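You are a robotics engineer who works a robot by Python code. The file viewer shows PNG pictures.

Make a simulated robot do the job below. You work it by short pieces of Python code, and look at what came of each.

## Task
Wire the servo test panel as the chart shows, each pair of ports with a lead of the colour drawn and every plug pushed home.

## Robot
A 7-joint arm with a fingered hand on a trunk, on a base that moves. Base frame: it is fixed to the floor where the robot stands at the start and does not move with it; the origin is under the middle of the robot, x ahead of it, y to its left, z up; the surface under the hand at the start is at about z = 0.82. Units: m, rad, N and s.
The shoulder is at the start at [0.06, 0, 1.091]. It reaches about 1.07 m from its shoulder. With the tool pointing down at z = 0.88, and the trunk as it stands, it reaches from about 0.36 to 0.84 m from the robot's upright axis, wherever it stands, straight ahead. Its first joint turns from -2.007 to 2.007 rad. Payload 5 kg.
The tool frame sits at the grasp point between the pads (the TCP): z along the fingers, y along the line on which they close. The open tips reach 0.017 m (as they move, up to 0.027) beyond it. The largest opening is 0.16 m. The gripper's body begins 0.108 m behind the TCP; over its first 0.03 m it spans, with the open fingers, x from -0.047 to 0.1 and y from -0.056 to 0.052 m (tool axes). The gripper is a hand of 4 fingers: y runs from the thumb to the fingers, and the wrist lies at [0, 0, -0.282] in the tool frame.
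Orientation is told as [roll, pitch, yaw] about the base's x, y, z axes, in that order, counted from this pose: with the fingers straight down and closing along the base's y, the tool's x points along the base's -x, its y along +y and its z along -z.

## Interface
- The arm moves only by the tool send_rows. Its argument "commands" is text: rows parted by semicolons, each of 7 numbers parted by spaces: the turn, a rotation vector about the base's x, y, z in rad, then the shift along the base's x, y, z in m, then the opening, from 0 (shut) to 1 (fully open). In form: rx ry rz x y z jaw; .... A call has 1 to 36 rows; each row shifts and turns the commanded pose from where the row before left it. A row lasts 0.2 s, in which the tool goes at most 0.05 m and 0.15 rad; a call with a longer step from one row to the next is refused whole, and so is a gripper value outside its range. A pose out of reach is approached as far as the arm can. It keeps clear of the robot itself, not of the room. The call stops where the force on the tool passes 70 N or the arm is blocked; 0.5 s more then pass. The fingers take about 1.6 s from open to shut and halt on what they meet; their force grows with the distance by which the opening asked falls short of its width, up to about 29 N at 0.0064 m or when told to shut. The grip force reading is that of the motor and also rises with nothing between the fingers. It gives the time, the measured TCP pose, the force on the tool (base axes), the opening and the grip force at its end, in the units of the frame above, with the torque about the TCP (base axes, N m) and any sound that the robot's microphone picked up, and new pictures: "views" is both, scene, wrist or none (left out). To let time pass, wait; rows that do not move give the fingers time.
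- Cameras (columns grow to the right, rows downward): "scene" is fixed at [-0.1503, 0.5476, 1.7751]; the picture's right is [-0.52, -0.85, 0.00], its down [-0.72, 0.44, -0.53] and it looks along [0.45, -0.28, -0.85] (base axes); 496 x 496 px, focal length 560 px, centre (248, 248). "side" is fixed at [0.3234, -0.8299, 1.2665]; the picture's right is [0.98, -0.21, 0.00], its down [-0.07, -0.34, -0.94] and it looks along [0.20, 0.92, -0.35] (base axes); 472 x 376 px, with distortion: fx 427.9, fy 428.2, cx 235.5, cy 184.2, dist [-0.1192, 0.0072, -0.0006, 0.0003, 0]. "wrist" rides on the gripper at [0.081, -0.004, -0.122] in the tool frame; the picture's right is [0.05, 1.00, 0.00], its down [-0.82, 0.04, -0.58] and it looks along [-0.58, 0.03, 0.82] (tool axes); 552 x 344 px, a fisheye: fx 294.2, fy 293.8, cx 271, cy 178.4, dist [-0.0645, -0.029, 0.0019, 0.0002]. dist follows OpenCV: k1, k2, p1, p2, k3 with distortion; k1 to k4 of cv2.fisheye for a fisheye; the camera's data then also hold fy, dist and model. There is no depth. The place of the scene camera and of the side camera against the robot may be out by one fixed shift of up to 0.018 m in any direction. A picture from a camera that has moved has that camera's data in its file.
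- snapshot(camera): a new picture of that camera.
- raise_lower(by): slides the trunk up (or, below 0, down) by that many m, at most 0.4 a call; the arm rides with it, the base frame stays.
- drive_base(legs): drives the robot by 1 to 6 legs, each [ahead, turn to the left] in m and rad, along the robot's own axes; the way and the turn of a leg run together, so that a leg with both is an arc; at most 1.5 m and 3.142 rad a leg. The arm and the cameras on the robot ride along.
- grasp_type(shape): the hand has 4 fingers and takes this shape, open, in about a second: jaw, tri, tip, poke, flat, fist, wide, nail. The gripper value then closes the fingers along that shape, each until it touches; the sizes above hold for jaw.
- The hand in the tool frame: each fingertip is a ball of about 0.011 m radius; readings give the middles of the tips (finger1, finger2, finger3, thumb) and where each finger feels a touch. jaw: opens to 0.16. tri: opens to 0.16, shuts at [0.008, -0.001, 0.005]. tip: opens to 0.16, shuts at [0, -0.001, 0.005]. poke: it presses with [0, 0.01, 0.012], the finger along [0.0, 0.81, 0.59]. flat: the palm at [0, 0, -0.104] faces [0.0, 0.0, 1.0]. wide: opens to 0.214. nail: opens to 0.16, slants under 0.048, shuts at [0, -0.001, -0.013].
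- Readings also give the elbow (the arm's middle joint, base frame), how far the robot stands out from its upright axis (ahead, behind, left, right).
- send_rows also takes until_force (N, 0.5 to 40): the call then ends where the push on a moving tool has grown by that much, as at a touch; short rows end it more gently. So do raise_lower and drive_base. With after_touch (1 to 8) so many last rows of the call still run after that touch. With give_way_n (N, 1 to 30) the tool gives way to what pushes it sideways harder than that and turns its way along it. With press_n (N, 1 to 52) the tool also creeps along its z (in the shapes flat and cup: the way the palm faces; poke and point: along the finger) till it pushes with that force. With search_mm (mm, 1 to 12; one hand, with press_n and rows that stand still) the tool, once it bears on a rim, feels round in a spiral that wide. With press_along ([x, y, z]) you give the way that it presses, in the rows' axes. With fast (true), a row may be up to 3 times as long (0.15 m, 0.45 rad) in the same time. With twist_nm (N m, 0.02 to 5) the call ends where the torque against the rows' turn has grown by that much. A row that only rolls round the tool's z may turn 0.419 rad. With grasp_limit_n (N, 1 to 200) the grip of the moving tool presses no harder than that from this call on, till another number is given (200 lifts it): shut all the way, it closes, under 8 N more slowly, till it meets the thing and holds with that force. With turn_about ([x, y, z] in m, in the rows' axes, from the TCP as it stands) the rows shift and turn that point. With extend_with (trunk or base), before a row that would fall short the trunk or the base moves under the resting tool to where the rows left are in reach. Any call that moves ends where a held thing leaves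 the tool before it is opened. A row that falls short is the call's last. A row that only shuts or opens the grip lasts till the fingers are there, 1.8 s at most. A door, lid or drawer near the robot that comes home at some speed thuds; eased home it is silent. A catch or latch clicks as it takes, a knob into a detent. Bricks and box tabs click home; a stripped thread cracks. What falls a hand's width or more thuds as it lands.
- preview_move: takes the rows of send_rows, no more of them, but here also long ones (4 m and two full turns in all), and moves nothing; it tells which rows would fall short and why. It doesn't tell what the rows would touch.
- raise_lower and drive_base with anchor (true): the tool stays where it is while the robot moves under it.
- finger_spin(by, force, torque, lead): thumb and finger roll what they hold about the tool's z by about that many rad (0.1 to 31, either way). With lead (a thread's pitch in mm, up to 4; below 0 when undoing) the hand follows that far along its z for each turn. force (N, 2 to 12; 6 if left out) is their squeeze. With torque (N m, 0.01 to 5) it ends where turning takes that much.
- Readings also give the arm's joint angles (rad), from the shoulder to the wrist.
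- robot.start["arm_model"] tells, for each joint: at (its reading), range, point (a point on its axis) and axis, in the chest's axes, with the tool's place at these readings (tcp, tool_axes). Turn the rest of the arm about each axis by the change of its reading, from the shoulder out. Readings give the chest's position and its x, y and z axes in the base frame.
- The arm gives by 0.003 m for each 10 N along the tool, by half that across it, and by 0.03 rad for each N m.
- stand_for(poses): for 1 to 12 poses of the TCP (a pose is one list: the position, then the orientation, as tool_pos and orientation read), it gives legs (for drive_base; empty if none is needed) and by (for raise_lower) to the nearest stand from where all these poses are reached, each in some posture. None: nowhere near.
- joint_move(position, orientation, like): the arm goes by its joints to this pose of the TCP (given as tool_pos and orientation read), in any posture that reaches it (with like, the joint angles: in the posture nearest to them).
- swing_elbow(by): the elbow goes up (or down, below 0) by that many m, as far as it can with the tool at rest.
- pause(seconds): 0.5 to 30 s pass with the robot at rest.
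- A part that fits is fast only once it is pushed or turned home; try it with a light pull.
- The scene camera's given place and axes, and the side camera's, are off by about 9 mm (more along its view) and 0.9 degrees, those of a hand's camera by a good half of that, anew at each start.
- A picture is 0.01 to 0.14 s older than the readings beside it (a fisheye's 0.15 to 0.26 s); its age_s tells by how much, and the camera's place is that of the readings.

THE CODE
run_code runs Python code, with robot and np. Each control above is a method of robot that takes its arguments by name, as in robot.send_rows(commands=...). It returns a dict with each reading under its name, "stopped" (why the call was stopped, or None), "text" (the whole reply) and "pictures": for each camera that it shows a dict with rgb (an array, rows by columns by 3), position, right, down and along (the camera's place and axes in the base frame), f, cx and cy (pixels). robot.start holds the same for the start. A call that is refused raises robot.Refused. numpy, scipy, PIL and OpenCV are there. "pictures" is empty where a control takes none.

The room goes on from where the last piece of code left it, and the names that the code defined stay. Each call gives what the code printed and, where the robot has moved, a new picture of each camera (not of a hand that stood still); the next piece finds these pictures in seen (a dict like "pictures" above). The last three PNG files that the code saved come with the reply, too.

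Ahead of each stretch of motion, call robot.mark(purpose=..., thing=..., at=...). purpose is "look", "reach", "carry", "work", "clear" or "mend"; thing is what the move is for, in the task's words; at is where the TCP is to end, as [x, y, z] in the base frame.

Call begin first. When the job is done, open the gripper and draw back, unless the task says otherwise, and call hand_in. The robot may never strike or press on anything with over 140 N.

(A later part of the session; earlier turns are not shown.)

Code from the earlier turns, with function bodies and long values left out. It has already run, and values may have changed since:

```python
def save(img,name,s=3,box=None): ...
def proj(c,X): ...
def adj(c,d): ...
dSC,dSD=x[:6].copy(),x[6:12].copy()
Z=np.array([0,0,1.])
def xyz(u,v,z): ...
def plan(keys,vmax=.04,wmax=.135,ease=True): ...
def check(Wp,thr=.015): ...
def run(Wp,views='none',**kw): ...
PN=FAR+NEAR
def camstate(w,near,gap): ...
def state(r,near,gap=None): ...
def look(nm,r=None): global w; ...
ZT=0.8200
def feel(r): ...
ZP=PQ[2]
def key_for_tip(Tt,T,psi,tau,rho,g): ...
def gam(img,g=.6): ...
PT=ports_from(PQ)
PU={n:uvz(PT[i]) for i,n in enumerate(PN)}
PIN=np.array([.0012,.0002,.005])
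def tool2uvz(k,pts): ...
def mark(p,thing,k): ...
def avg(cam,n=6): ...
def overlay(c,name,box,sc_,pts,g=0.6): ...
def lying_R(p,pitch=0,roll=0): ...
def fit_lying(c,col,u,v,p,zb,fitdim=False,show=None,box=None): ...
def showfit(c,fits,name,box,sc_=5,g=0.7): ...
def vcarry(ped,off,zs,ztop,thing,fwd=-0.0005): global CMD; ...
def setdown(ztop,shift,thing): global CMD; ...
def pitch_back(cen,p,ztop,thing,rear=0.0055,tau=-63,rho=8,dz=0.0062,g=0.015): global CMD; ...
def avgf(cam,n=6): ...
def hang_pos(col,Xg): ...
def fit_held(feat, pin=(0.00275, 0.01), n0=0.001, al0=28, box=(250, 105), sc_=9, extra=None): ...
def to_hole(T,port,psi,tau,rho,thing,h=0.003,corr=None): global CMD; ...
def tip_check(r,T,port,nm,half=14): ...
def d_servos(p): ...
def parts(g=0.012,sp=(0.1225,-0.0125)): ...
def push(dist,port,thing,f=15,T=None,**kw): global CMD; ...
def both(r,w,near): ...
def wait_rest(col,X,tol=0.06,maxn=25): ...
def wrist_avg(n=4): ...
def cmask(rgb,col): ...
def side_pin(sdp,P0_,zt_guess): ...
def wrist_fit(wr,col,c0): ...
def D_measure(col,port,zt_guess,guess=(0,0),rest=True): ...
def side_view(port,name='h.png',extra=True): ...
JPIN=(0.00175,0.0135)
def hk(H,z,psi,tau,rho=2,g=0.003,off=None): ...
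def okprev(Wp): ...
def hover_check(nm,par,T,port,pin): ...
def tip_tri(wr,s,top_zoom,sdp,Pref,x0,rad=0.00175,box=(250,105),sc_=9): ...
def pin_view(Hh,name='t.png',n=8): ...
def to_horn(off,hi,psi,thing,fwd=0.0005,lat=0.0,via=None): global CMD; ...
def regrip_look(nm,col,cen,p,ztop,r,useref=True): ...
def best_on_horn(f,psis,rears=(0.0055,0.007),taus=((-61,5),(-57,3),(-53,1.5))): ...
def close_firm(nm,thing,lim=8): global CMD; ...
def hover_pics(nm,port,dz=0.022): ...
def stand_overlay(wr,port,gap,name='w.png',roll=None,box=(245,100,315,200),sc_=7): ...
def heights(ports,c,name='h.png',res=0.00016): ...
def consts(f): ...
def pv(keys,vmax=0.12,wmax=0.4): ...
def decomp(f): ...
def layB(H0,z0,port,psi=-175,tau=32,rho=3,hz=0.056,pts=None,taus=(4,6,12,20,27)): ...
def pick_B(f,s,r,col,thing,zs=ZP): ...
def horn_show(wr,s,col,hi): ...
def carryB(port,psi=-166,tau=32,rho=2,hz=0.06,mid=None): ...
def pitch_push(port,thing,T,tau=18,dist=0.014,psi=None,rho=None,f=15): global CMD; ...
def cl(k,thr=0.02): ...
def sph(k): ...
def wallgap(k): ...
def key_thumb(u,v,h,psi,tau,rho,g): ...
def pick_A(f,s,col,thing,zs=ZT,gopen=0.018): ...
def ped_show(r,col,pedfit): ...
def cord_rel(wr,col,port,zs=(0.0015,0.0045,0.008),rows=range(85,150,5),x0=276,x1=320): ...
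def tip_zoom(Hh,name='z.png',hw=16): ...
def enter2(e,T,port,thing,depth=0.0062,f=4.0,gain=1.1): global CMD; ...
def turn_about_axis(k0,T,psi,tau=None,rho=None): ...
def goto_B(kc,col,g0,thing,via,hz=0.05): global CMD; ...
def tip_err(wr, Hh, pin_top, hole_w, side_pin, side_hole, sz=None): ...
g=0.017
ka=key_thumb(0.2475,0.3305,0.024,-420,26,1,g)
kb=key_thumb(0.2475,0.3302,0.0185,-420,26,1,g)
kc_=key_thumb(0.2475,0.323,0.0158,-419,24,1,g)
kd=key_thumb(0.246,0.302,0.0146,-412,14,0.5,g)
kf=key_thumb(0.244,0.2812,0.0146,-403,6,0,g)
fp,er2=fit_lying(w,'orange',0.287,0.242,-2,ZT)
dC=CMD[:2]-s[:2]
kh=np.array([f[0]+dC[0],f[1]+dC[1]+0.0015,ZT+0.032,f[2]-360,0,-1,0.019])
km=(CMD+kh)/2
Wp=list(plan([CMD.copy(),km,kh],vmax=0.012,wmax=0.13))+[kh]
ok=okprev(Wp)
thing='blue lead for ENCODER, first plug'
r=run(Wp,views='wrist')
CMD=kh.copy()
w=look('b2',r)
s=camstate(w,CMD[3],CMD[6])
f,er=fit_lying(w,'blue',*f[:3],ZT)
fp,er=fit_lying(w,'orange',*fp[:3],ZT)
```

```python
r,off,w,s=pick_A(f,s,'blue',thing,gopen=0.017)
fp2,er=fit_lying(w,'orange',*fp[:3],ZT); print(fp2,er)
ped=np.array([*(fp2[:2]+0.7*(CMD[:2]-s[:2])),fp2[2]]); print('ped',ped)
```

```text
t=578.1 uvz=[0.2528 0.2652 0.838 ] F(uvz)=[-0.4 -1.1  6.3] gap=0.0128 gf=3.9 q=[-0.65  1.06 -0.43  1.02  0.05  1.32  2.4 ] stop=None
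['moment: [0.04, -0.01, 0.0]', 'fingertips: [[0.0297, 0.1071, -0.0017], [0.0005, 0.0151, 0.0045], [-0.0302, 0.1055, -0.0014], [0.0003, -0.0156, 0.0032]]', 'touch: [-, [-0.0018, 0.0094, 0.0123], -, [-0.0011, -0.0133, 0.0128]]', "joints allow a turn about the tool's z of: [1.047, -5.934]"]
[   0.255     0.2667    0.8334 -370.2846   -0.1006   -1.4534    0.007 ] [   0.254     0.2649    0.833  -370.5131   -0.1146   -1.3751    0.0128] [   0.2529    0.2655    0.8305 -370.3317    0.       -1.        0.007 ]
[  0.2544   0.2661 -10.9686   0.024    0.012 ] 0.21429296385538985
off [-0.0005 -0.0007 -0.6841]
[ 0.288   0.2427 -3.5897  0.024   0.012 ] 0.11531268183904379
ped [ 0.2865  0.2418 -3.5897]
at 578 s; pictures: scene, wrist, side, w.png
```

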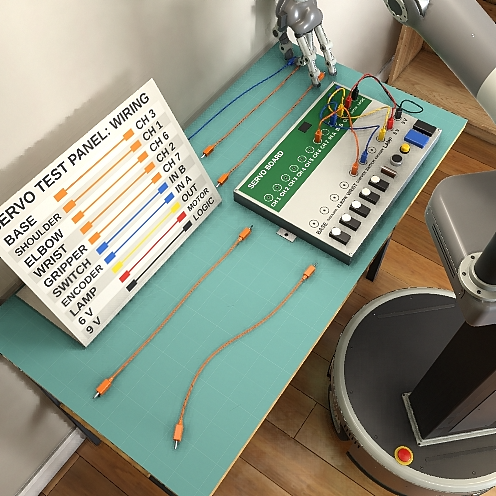

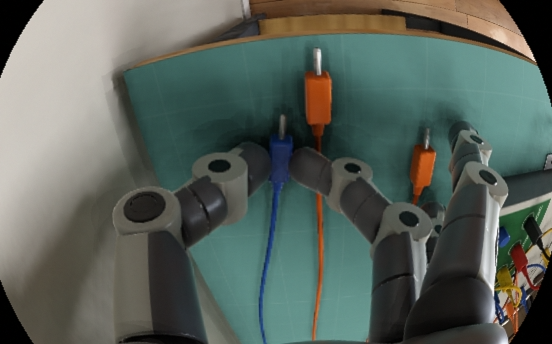

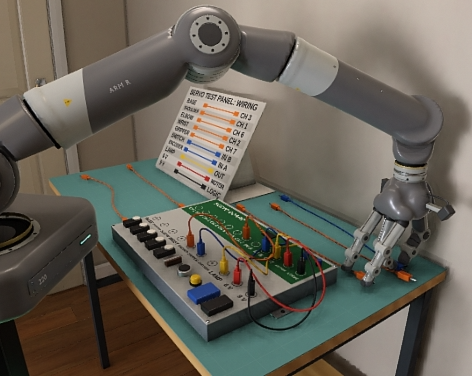

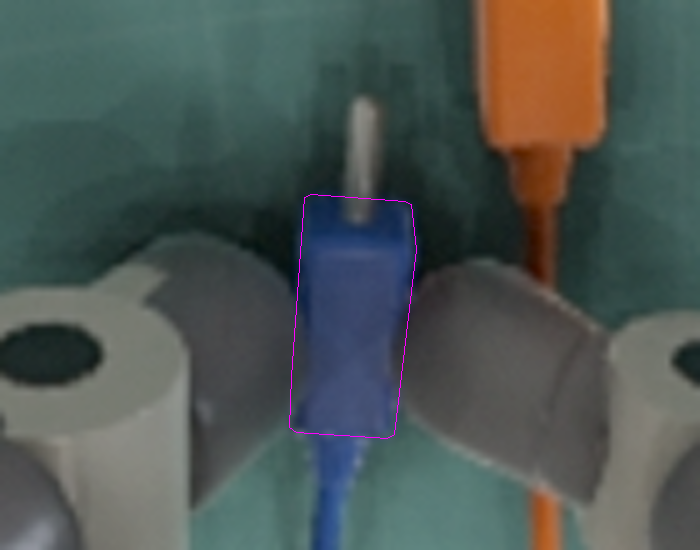

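```python
ped=np.array([0.2868,0.242,-2.5])
r=vcarry(ped,off,ZT,ZT+0.012,thing,fwd=0.002)
w,s,fc=ped_show(r,'blue',np.array([0.2887,0.2426,-2]))
```

```text
7
t=579.8 uvz=[0.2905 0.2408 0.8536] F(uvz)=[-0.6  0.3 -0.4] gap=0.0110 gf=3.9 q=[-0.58  1.01 -0.4   1.06  0.02  1.32  2.2 ] stop=None
['moment: [-0.05, 0.02, 0.02]', 'fingertips: [[0.0292, 0.1063, -0.0018], [-0.0002, 0.0152, 0.0062], [-0.0302, 0.1055, -0.0014], [0.0003, -0.0172, 0.0041]]', 'touch: [-, [-0.0003, 0.0059, 0.0062], -, [0.0002, -0.0061, 0.0066]]', "joints allow a turn about the tool's z of: [1.396, -5.585]"]
[   0.2911    0.2427    0.8497 -362.167     0.1656   -1.201     0.007 ] [   0.2916    0.2407    0.8486 -362.3251    0.1146   -1.2605    0.011 ] [   0.2893    0.2426    0.8497 -361.8159    0.       -1.        0.007 ]
[   0.2903    0.2425 -362.4897    0.024     0.012 ] 0.2642667088592569
at 580 s; pictures: scene, wrist, side, w.png, w2.png
```

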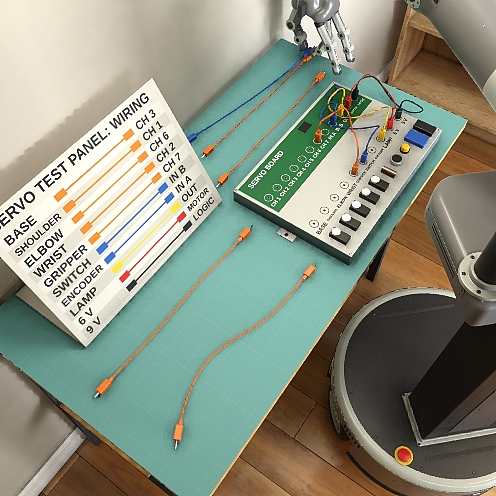

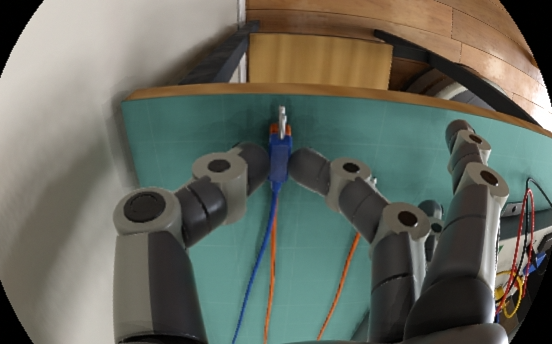

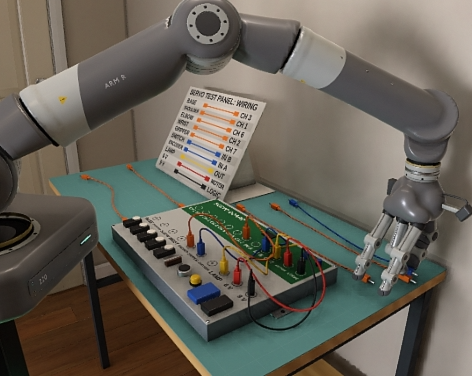

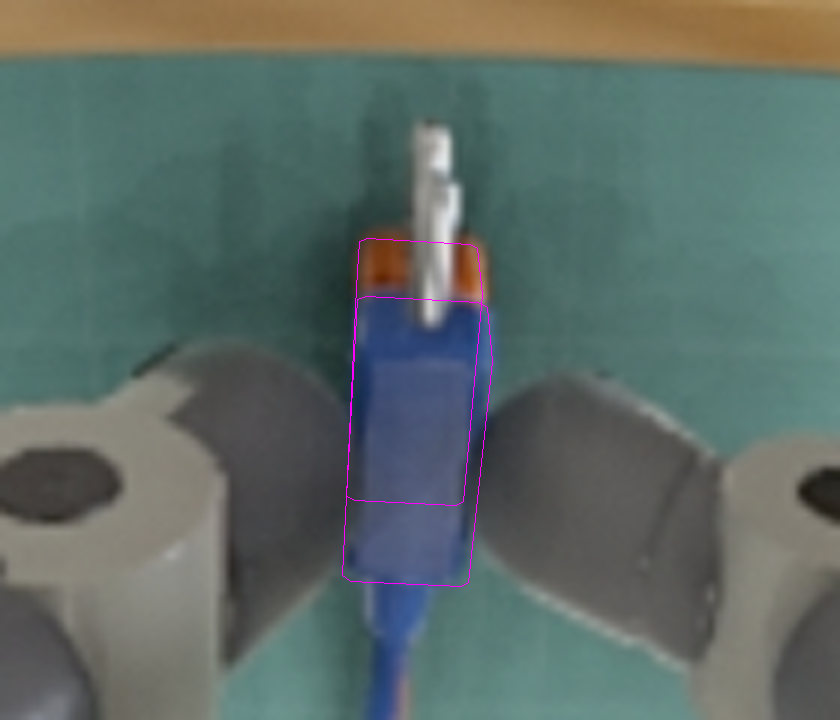

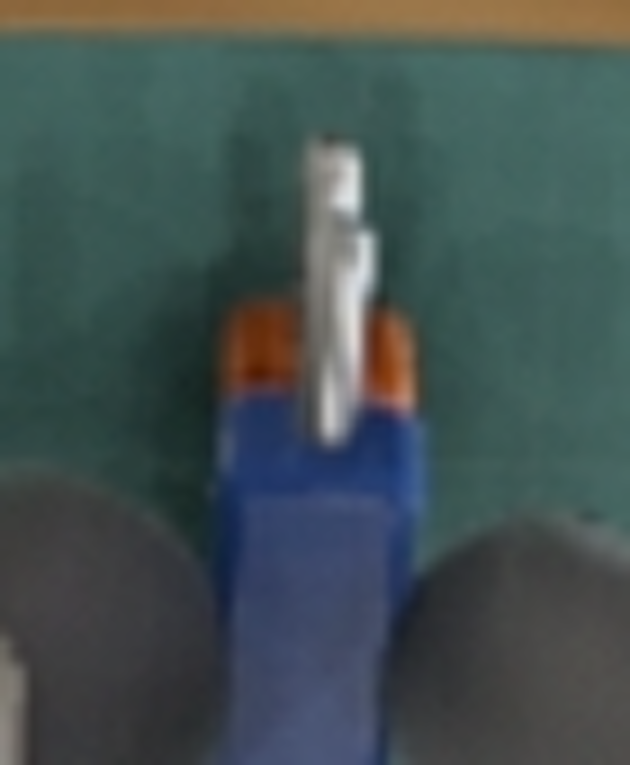

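```python
shift=np.array([-0.0022,-0.0002])
cen=CMD[:2]+np.array([-0.0006,-0.0004])+shift
r=setdown(ZT+0.012,shift,thing)
r=pitch_back(cen,-1.5,ZT+0.012,thing,rear=0.0062,tau=-62,rho=8,dz=0.0056,g=0.016)
out=regrip_look('b2r','blue',cen,-3,ZT+0.012,r,useref=False); print(CMD)
if 0.004<=out[2]<=0.0068 and abs(out[3])<0.0016 and out[4]<0.0025:
    r,w=close_firm('b2f',thing)
```

```text
t=580.7 uvz=[0.2879 0.2427 0.8498] F(uvz)=[1.7 0.8 2.1] gap=0.0110 gf=4.3 q=[-0.59  1.02 -0.4   1.06  0.02  1.31  2.21] stop=None
['moment: [0.04, -0.01, 0.01]', 'fingertips: [[0.0292, 0.1063, -0.0018], [-0.0002, 0.0152, 0.0062], [-0.0302, 0.1055, -0.0014], [0.0003, -0.0172, 0.0041]]', 'touch: [-, [-0.0006, 0.0054, 0.0064], -, [0.0003, -0.0056, 0.0054]]', "joints allow a turn about the tool's z of: [1.396, -5.585]"]
t=584.2 uvz=[0.2771 0.2422 0.8394] F(uvz)=[-0.4  1.3  2.1] gap=0.0160 gf=0.1 q=[-1.27  1.45 -1.06  1.18 -0.31  1.12  2.87] stop=None
['moment: [-0.02, -0.11, 0.02]', 'fingertips: [[0.0307, 0.1234, -0.0151], [0.0001, 0.0183, 0.0062], [-0.0302, 0.1248, -0.0157], [-0.0005, -0.0218, 0.0037]]', 'touch: [-, -, -, [-0.0074, -0.0241, 0.0197]]', "joints allow a turn about the tool's z of: [0.524, -6.109]"]
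plug [ 0.2895  0.242  -2.8472] rms 0.12 from rear 4.5 left -0.9 above axis 0.3 relyaw -1.3
[   0.2807    0.2421    0.8376 -361.5     -62.        8.        0.016 ]
t=585.9 uvz=[0.2762 0.2424 0.8382] F(uvz)=[-2.  -1.7  4. ] gap=0.0104 gf=7.8 q=[-1.27  1.45 -1.06  1.17 -0.32  1.13  2.86] stop=None
['moment: [-0.08, 0.42, -0.1]', 'fingertips: [[0.0304, 0.1058, -0.0001], [0.0003, 0.0138, 0.0065], [-0.0299, 0.1094, -0.0032], [0.0001, -0.0169, 0.0037]]', 'touch: [-, [0.0019, 0.0061, 0.0057], [-0.0371, 0.1082, 0.0012], [-0.0003, -0.007, 0.004]]', "joints allow a turn about the tool's z of: [0.524, -6.109]"]
at 586 s; pictures: scene, wrist, side, w.png, w2.png
```

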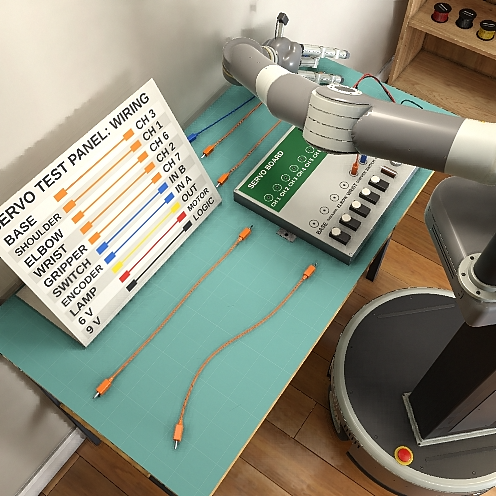

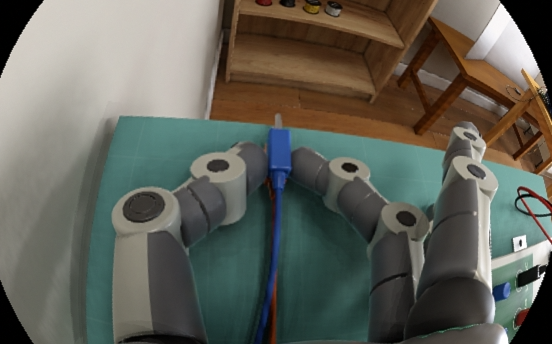

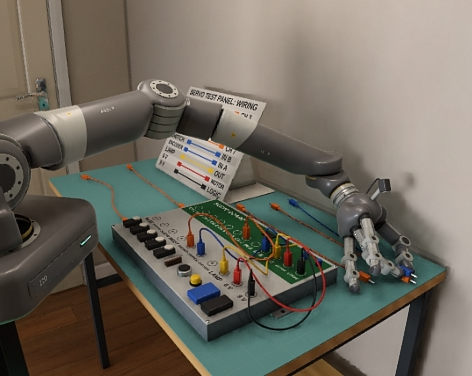

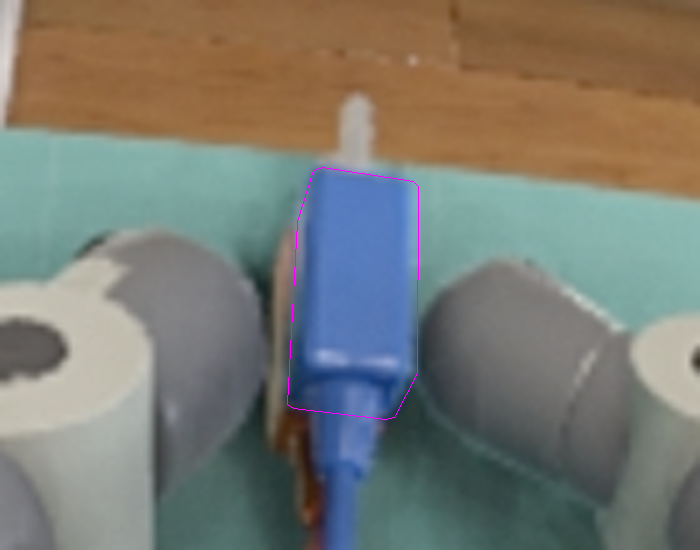

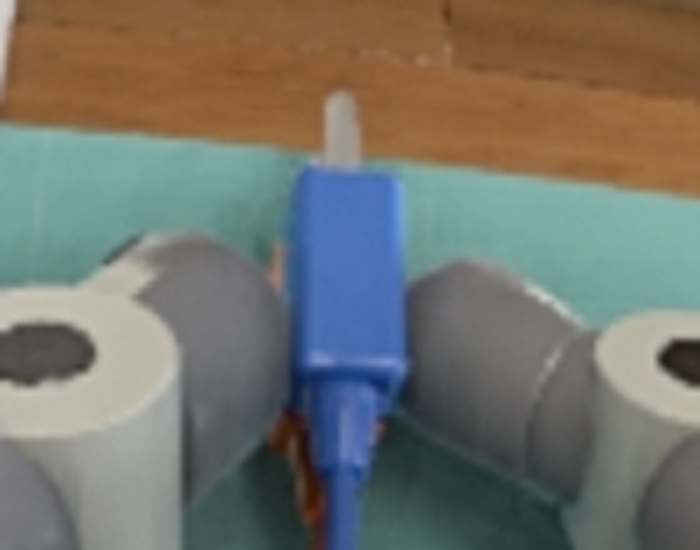

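```python
g=CMD[6]
scp=adj(avg('scene',4),dSC)
print(fit_lying(scp,'blue',-0.122,0.305,175,ZT))
k1=CMD.copy(); k1[2]+=0.018; k1[0]-=0.003
ksl=[CMD.copy(),k1,np.array([0.258,0.244,ZT+0.09,-361,-54,6,g]),np.array([0.185,0.25,ZT+0.215,-365,-32,4,g]),np.array([0.065,0.256,ZT+0.312,-372,-6,1,g]),np.array([-0.05,0.26,ZT+0.358,-380,12,-3,g]),np.array([-0.072,0.245,ZT+0.42,-374,12,-4,g]),
     hk((-0.11,0.125),1.272,-312,0,g=g),hk((-0.10,0.0),1.27,-228,1,g=g),hk((-0.092,-0.078),1.252,-178,4,g=g)]
Wp=plan(ksl,vmax=0.026,wmax=0.11)
check(Wp); print(min(wallgap(k) for k in Wp))
n_,t=pv(ksl,vmax=0.06,wmax=0.25); print(n_)
if 'every row is in reach' in t and min(wallgap(k)[0] for k in Wp)>5:
    mark('carry','blue lead for ENCODER',ksl[-1])
    r=run(Wp,views='wrist'); CMD=ksl[-1].copy(); feel(r)
    robot.pause(seconds=5)
    X=hang_pos('blue',xyz(-0.095,-0.075,0.908)); print(np.round(X,4))
    scp=adj(avgf('scene',6),dSC); c=dict(scp); c['rgb']=np.clip(scp['rgb'],0,255).astype(np.uint8)
    q=proj(scp,xyz(0.07,0,ZP+0.02)).ravel(); overlay(c,'s.png',(int(q[0])-55,int(q[1])-55,int(q[0])+55,int(q[1])+55),8,[PT[PN.index('INA')],PT[PN.index('ENCODER')]],0.8)
    sdp=adj(avgf('side',6),dSD); c=dict(sdp); c['rgb']=np.clip(sdp['rgb'],0,255).astype(np.uint8)
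    q=proj(sdp,xyz(0.07,0,ZP+0.02)).ravel(); overlay(c,'t.png',(int(q[0])-70,int(q[1])-50,int(q[0])+70,int(q[1])+45),7,[PT[PN.index('INA')],PT[PN.index('ENCODER')]],0.7)
    w=look('x'); save(gam(w['rgb'],0.8),'w.png',6,(225,40,375,200))
```

```text
(array([ -0.1109,   0.3118, 169.5616,   0.024 ,   0.012 ]), 0.14598235213734373)
rows 55 tight: {'fing/table': (8, 0), 'thumb/table': (4, 0), 'thd/table': (10, 0), 'sp3/table': (-7, 0), 'sp3d/table': (3, 0), 'wr/wall': (9, 10)}
(np.float64(6.6), 'wr')
every row is in reach
25
t=592.1 uvz=[-0.0734  0.1973  1.2718] F(uvz)=[ 0.1 -0.9 -0.2] gap=0.0103 gf=4.4 q=[-1.09  0.7  -0.65  0.54 -0.58  2.65  1.68] stop=None
t=598.0 uvz=[-0.1378 -0.0789  1.2551] F(uvz)=[-0.5 -0.2  0. ] gap=0.0095 gf=3.6 q=[-1.49 -0.18 -0.2   1.7  -0.76  1.98 -0.19] stop=None
['moment: [0.0, -0.03, 0.01]', 'fingertips: [[0.0298, 0.0998, 0.0017], [0.0003, 0.0138, 0.0065], [-0.0303, 0.0992, 0.0023], [0.0001, -0.0169, 0.0037]]', 'touch: [-, [-0.0002, 0.0048, 0.0054], -, [-0.0001, -0.0072, 0.0051]]', "joints allow a turn about the tool's z of: [3.142, -2.793]"]
[-0.0995 -0.0704  0.9074]
at 603 s; pictures: scene, wrist, side, s.png, t.png, w.png
```

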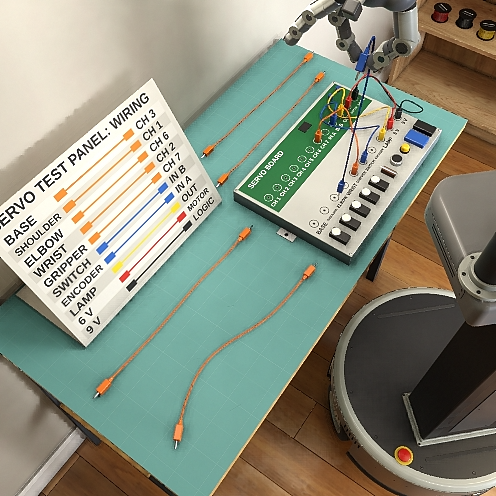

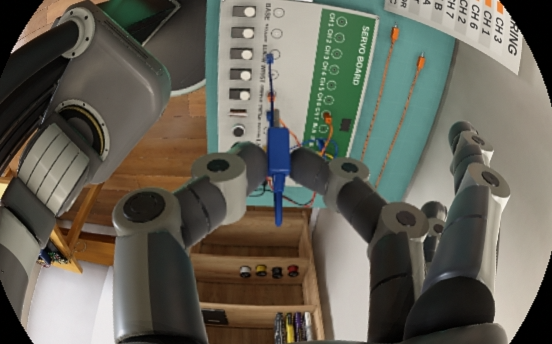

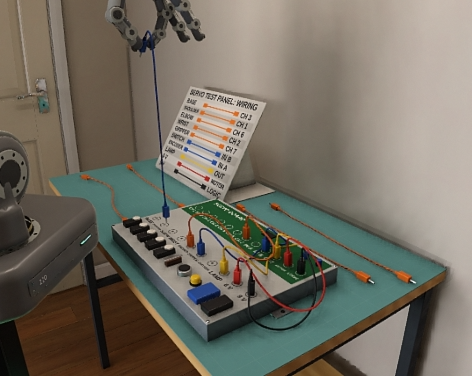

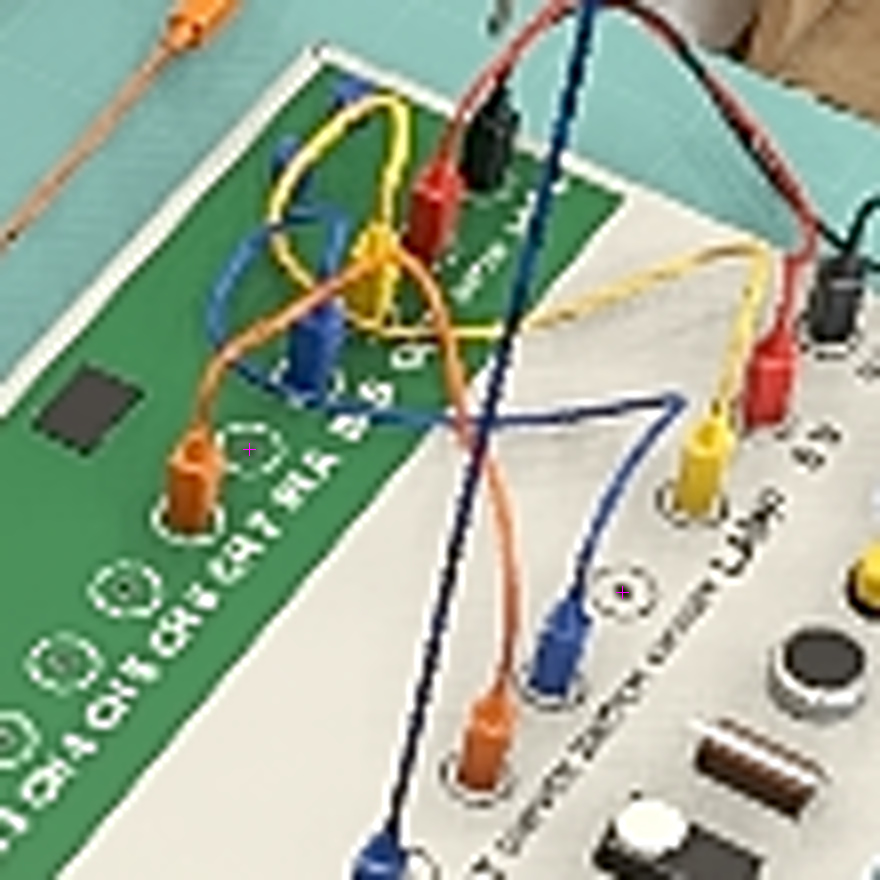

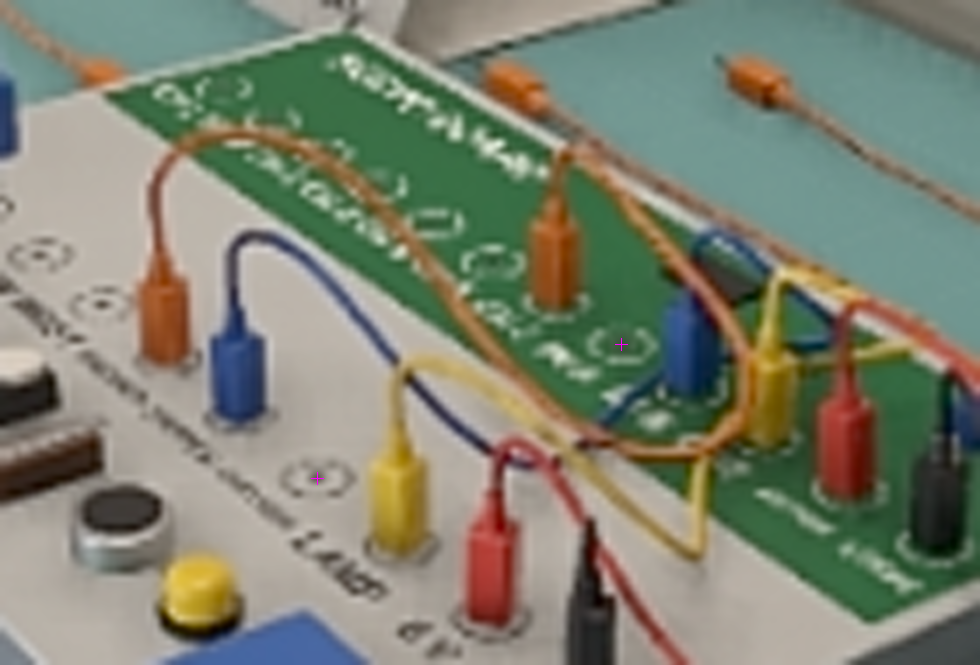

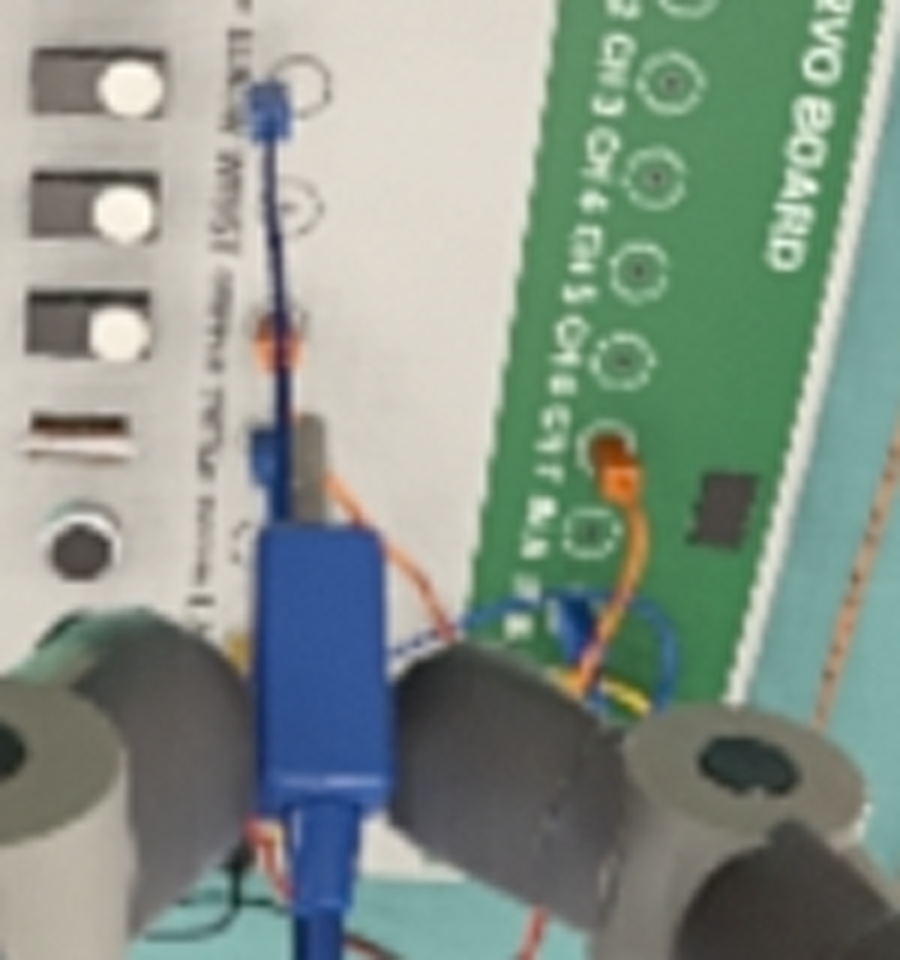

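```python
g=CMD[6]; z0=1.2286; H0=np.array([-0.088,-0.086]); pu=PU['INA']
rel=[(0,0,0,-176,4),(0.002,0.045,-0.021,-175,6),(0.016,0.11,-0.065,-172,12),(0.075,0.125,-0.125,-168,20),(0.165,0.105,-0.205,-163,27)]
ks=[CMD.copy()]+[hk(H0+np.array(p_[:2]),z0+p_[2],p_[3],p_[4],g=g) for p_ in rel]
ka=np.array([pu[0]+0.003,pu[1]-0.030,ZP+0.085,-160,30,2,g])
kb=np.array([pu[0]+0.003,pu[1]-0.026,ZP+0.053,-160,30,2,g])
kh=np.array([pu[0]-0.001,pu[1],ZP+0.049,-160,30,2,g])
ks+=[ka,kb,kh]
Wp=plan(ks,vmax=0.02,wmax=0.1)
check(Wp); ok=okprev(Wp); print(ok)
if ok:
    mark('carry','blue lead to IN A',kh)
    r=run(list(Wp)+[kh],views='wrist'); CMD=kh.copy(); feel(r)
    w,wr,s,sdp=hover_pics('b2h','INA')
```

```text
rows 28 tight: {}
every row is in reach
True
t=609.0 uvz=[0.0548 0.0525 0.9091] F(uvz)=[ 0.4 -0.2 -0.2] gap=0.0092 gf=3.8 q=[-1.31  0.33 -0.36  2.2  -0.89  0.73  0.23] stop=None
['moment: [0.01, 0.01, 0.03]', 'fingertips: [[0.0297, 0.1057, -0.0011], [0.0003, 0.0138, 0.0065], [-0.0301, 0.1045, -0.0011], [0.0003, -0.017, 0.004]]', 'touch: [-, [-0.0005, 0.0051, 0.0047], -, [-0.0002, -0.0069, 0.0051]]', "joints allow a turn about the tool's z of: [3.316, -3.316]"]
rings ['CH7', 'INA', 'SWITCH', 'ENCODER', 'LAMP'] d [-2.4 -0.8  0.5 -0.8 -0.4 -2.5] rms 0.07
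[   0.0566    0.0531    0.9059 -160.311    29.7851    1.9589    0.005 ] [   0.056     0.0534    0.9042 -160.2957   29.7563    1.9899    0.0092]
side axis [0.61 0.79] centre col 740 12.5 px/mm; z=0 at row 735
at 609 s; pictures: scene, wrist, side, w.png
```

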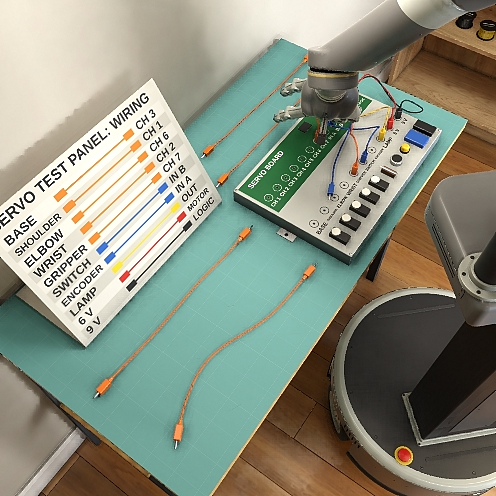

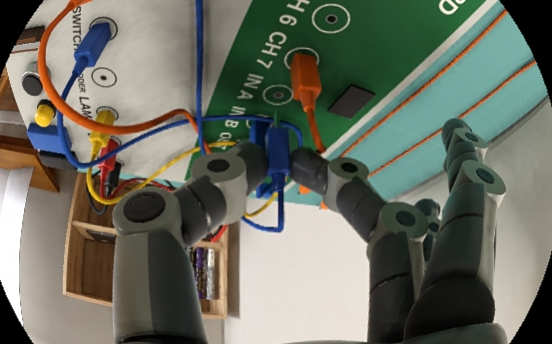

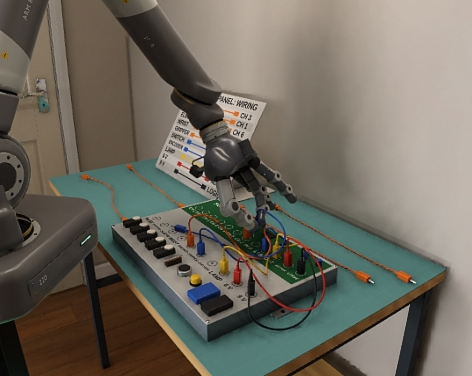

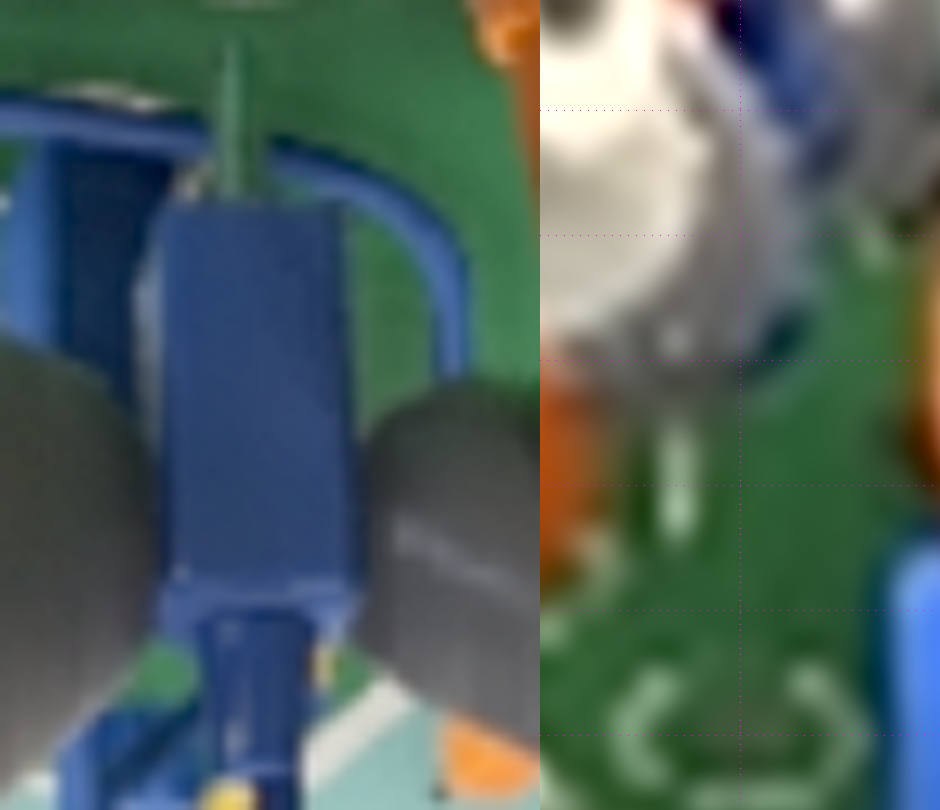

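```python
Hh=PT[PN.index('INA')]
par,T1=fit_held(dict(tip=(236,33),fl=(166,207),fr=(337,207),rl=(164,590),rr=(356,594)),pin=JPIN,n0=0.0005,al0=38)
print(tool2uvz(s,[T1+PIN])[0]-PU['INA'])
T2=tip_tri(wr,s,(236,33),sdp,Hh+Z*0.015,-0.0046)
T=(T1+2*T2)/3
tau=float(np.clip(par[3]-2,30,38)); rho=float(np.clip(-par[4],2,4))
kk=key_for_tip(T,Hh+0.003*Z,-160,tau,rho,CMD[6]); k2=kk.copy(); k2[2]-=0.009; check([kk,k2])
r=to_hole(T,'INA',-160,tau,rho,'blue plug to IN A',corr=np.array([-0.0014,0.0002,0.0])); feel(r)
w,wr,s,e=tip_check(r,T,'INA','b2t'); print(state(r,CMD[3]),CMD)
tip_zoom(Hh)
```

```text
par [ 4.7 -1.1  5.9 44.1 -2.7  3.3] sd [0.4 0.2 0.8 0.9 0.3 1.6] tip [ 0.0224 -0.0023  0.0242] res [ 0.2  0.1 -1.7 -0.8  1.5  0.6  0.4  0.5 -0.2 -0.6  0.3  1.   0.4]
[-0.0059 -0.0044  0.0172]
tip [0.0526 0.0506 0.8718] rel ref [-3.3 -3.2  0.3] T [ 0.0209 -0.0022  0.0272] len 34.4 ang 37.5
rows 1 tight: {'fing/CH7': (14, 1), 'thumb/INB': (11, 1), 'f2d/CH7': (14, 1), 'sp1/panel': (9, 1)}
t=610.3 uvz=[0.0554 0.0536 0.8972] F(uvz)=[ 0.1 -0.5  1. ] gap=0.0091 gf=3.7 q=[-1.44  0.41 -0.43  2.22 -1.09  0.74  0.5 ] stop=None
['moment: [0.01, -0.01, -0.02]', 'fingertips: [[0.0297, 0.1062, -0.0004], [0.0003, 0.0138, 0.0065], [-0.0304, 0.1069, -0.0012], [0.0003, -0.017, 0.004]]', 'touch: [-, [-0.0003, 0.0055, 0.0047], -, [-0.0002, -0.0068, 0.0042]]', "joints allow a turn about the tool's z of: [2.793, -3.491]"]
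rings ['CH6', 'CH7', 'INA', 'SWITCH', 'ENCODER', 'LAMP'] d [-0.6 -0.1  0.5  0.4 -0.1  0.7] rms 0.13
state [   0.057     0.0554    0.8933 -160.3391   37.6246    2.8343    0.005 ] tip err mm [0.4 0.8 3. ]
[   0.0572    0.0547    0.8925 -160.3308   37.6376    2.769     0.0091] [   0.055     0.0548    0.8933 -160.       38.        2.7444    0.005 ]
hole px [288 192] side axis [0.61 0.79] 18 px/mm centre col 864
at 610 s; pictures: scene, wrist, side, t.png, z.png
```

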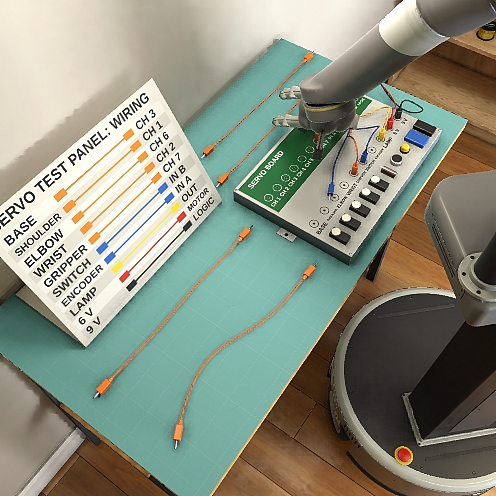

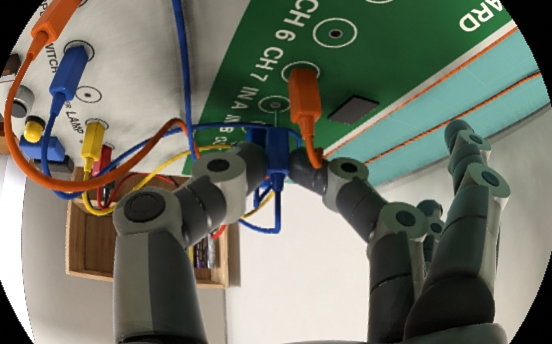

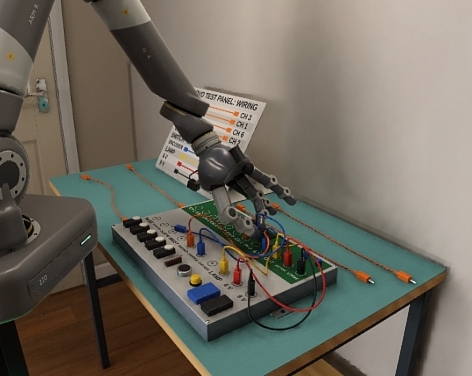

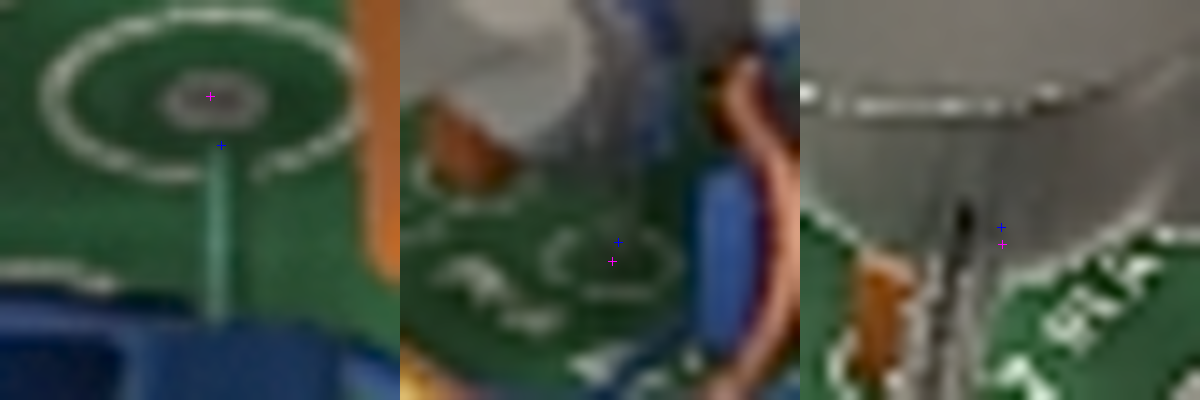

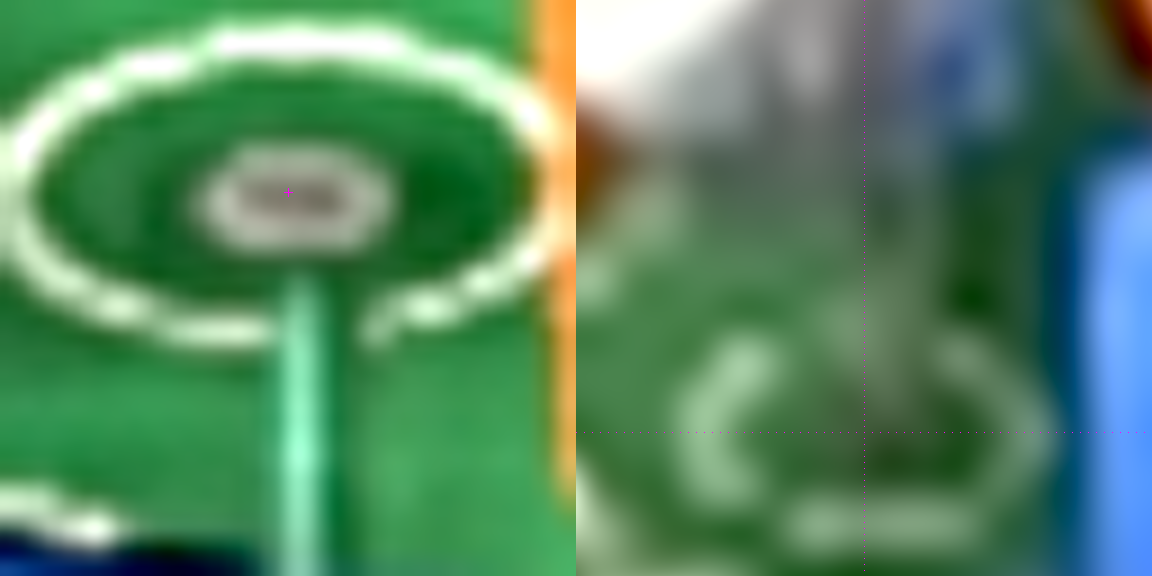

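```python
E=tip_err(wr,Hh,(316,260),(293,198),(885,395),(866,434))
r,w,wr,s,dep=enter2(E,T,'INA','blue plug into IN A',depth=0.0068,f=3.5)
print(CMD,s,state(r,CMD[3]))
```

```text
tip err mm [0.56 0.91 2.18] res [-0.  -0.   0.   0.1]
t=612.8 uvz=[0.0534 0.0533 0.8891] F(uvz)=[-0.5  0.1  3.3] gap=0.0084 gf=8.4 q=[-1.44  0.43 -0.43  2.23 -1.1   0.72  0.53] stop=None
rings ['CH6', 'CH7', 'INA', 'SWITCH', 'ENCODER', 'LAMP'] d [-0.3 -1.6 -0.3  2.  -1.   1.5] rms 0.12
tip depth mm 4.5 []
['moment: [0.0, -0.01, 0.01]', 'fingertips: [[0.0302, 0.0997, 0.0016], [0.0003, 0.0138, 0.0065], [-0.0301, 0.1032, 0.0008], [-0.0002, -0.0168, 0.0036]]', 'touch: [-, [0.0002, 0.005, 0.0045], -, [0.0002, -0.0066, 0.0052]]', "joints allow a turn about the tool's z of: [2.793, -3.491]"]
[   0.0544    0.0538    0.8844 -160.       38.        2.7444    0.005 ] [   0.0562    0.0539    0.8858 -160.2667   37.618     2.908     0.005 ] [   0.0552    0.0544    0.8844 -160.2608   37.641     2.8597    0.0084]
at 613 s; pictures: scene, wrist, side, w.png
```

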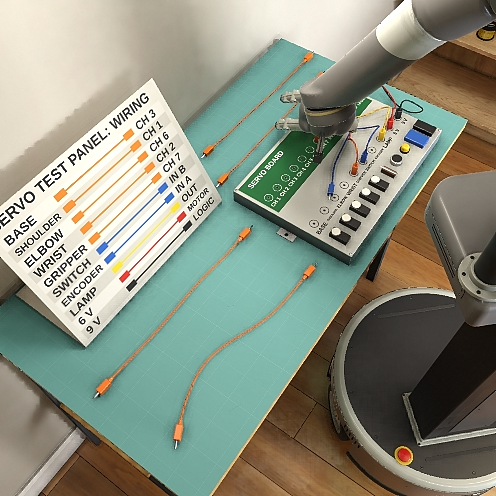

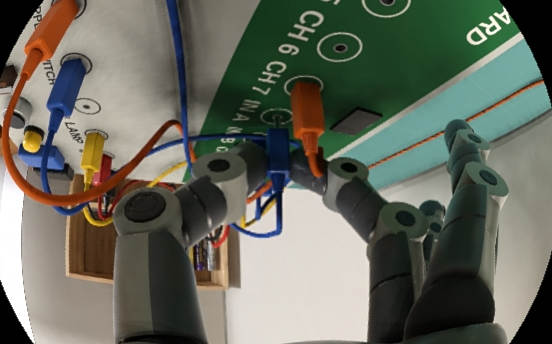

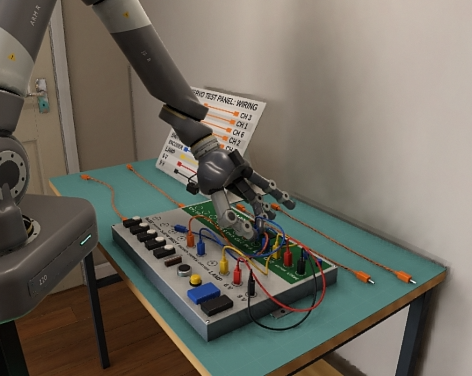

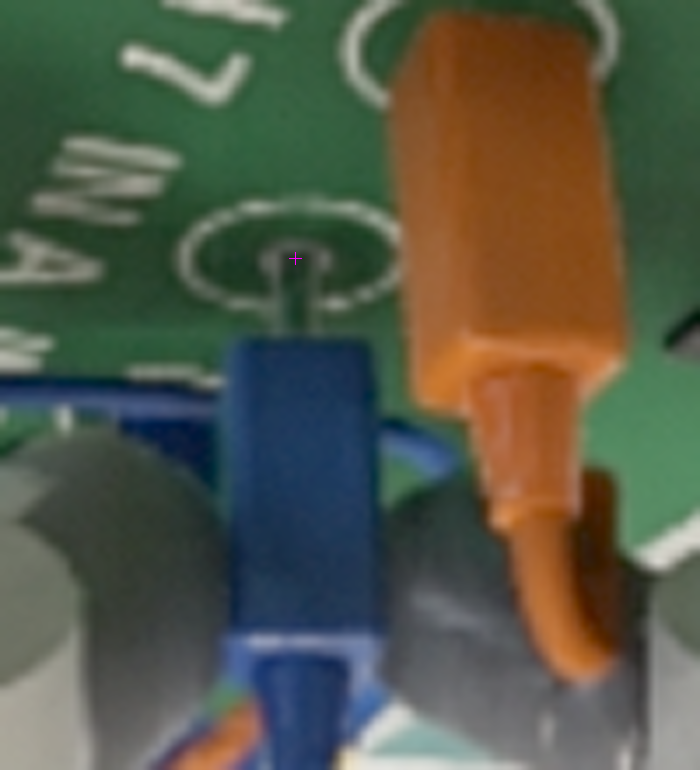

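```python
r,w,wr,s=pitch_push('INA','blue plug into IN A',T,tau=30,dist=0.0145)
print(CMD)
```

```text
rows 1 tight: {'fing/panel': (10, 0), 'fing/CH7': (12, 0), 'thumb/panel': (8, 0), 'thumb/INB': (13, 0), 'f2d/CH7': (11, 0), 'sp1/panel': (3, 0)}
t=613.6 uvz=[0.0541 0.0543 0.8895] F(uvz)=[ 1.3 -0.3  1.9] gap=0.0089 gf=8.2 q=[-1.3   0.38 -0.36  2.21 -0.94  0.67  0.33] stop=None
['moment: [0.03, 0.01, 0.02]', 'fingertips: [[0.0294, 0.0948, 0.0039], [0.0003, 0.0138, 0.0065], [-0.0296, 0.0961, 0.0039], [-0.0002, -0.0168, 0.0036]]', 'touch: [-, [0.0, 0.0063, 0.0046], -, [-0.0005, -0.0061, 0.0041]]', "joints allow a turn about the tool's z of: [3.316, -3.491]"]
t=616.0 uvz=[0.0543 0.0537 0.8796] F(uvz)=[ 2.3 -0.8 12.6] gap=0.0085 gf=16.3 q=[-1.31  0.4  -0.36  2.22 -0.94  0.64  0.36] stop=None
['moment: [0.01, -0.03, 0.07]', 'fingertips: [[0.0294, 0.0948, 0.0039], [0.0002, 0.0131, 0.0054], [-0.0305, 0.0951, 0.0041], [-0.0007, -0.016, 0.0047]]', 'touch: [-, [0.0, 0.0048, 0.0047], -, [0.0001, -0.006, 0.0038]]', "joints allow a turn about the tool's z of: [3.491, -3.491]"]
rings ['CH6', 'CH7', 'SWITCH', 'ENCODER', 'LAMP'] d [-0.6 -0.3  2.   1.  -1.8  0.2] rms 0.11
['heard: snap'] pinch h mm 19.1 cmd-act -5.7 tip depth None
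[   0.0544    0.0538    0.8699 -160.       30.        2.7444    0.005 ]
at 616 s; pictures: scene, wrist, side, w.png, t.png
```

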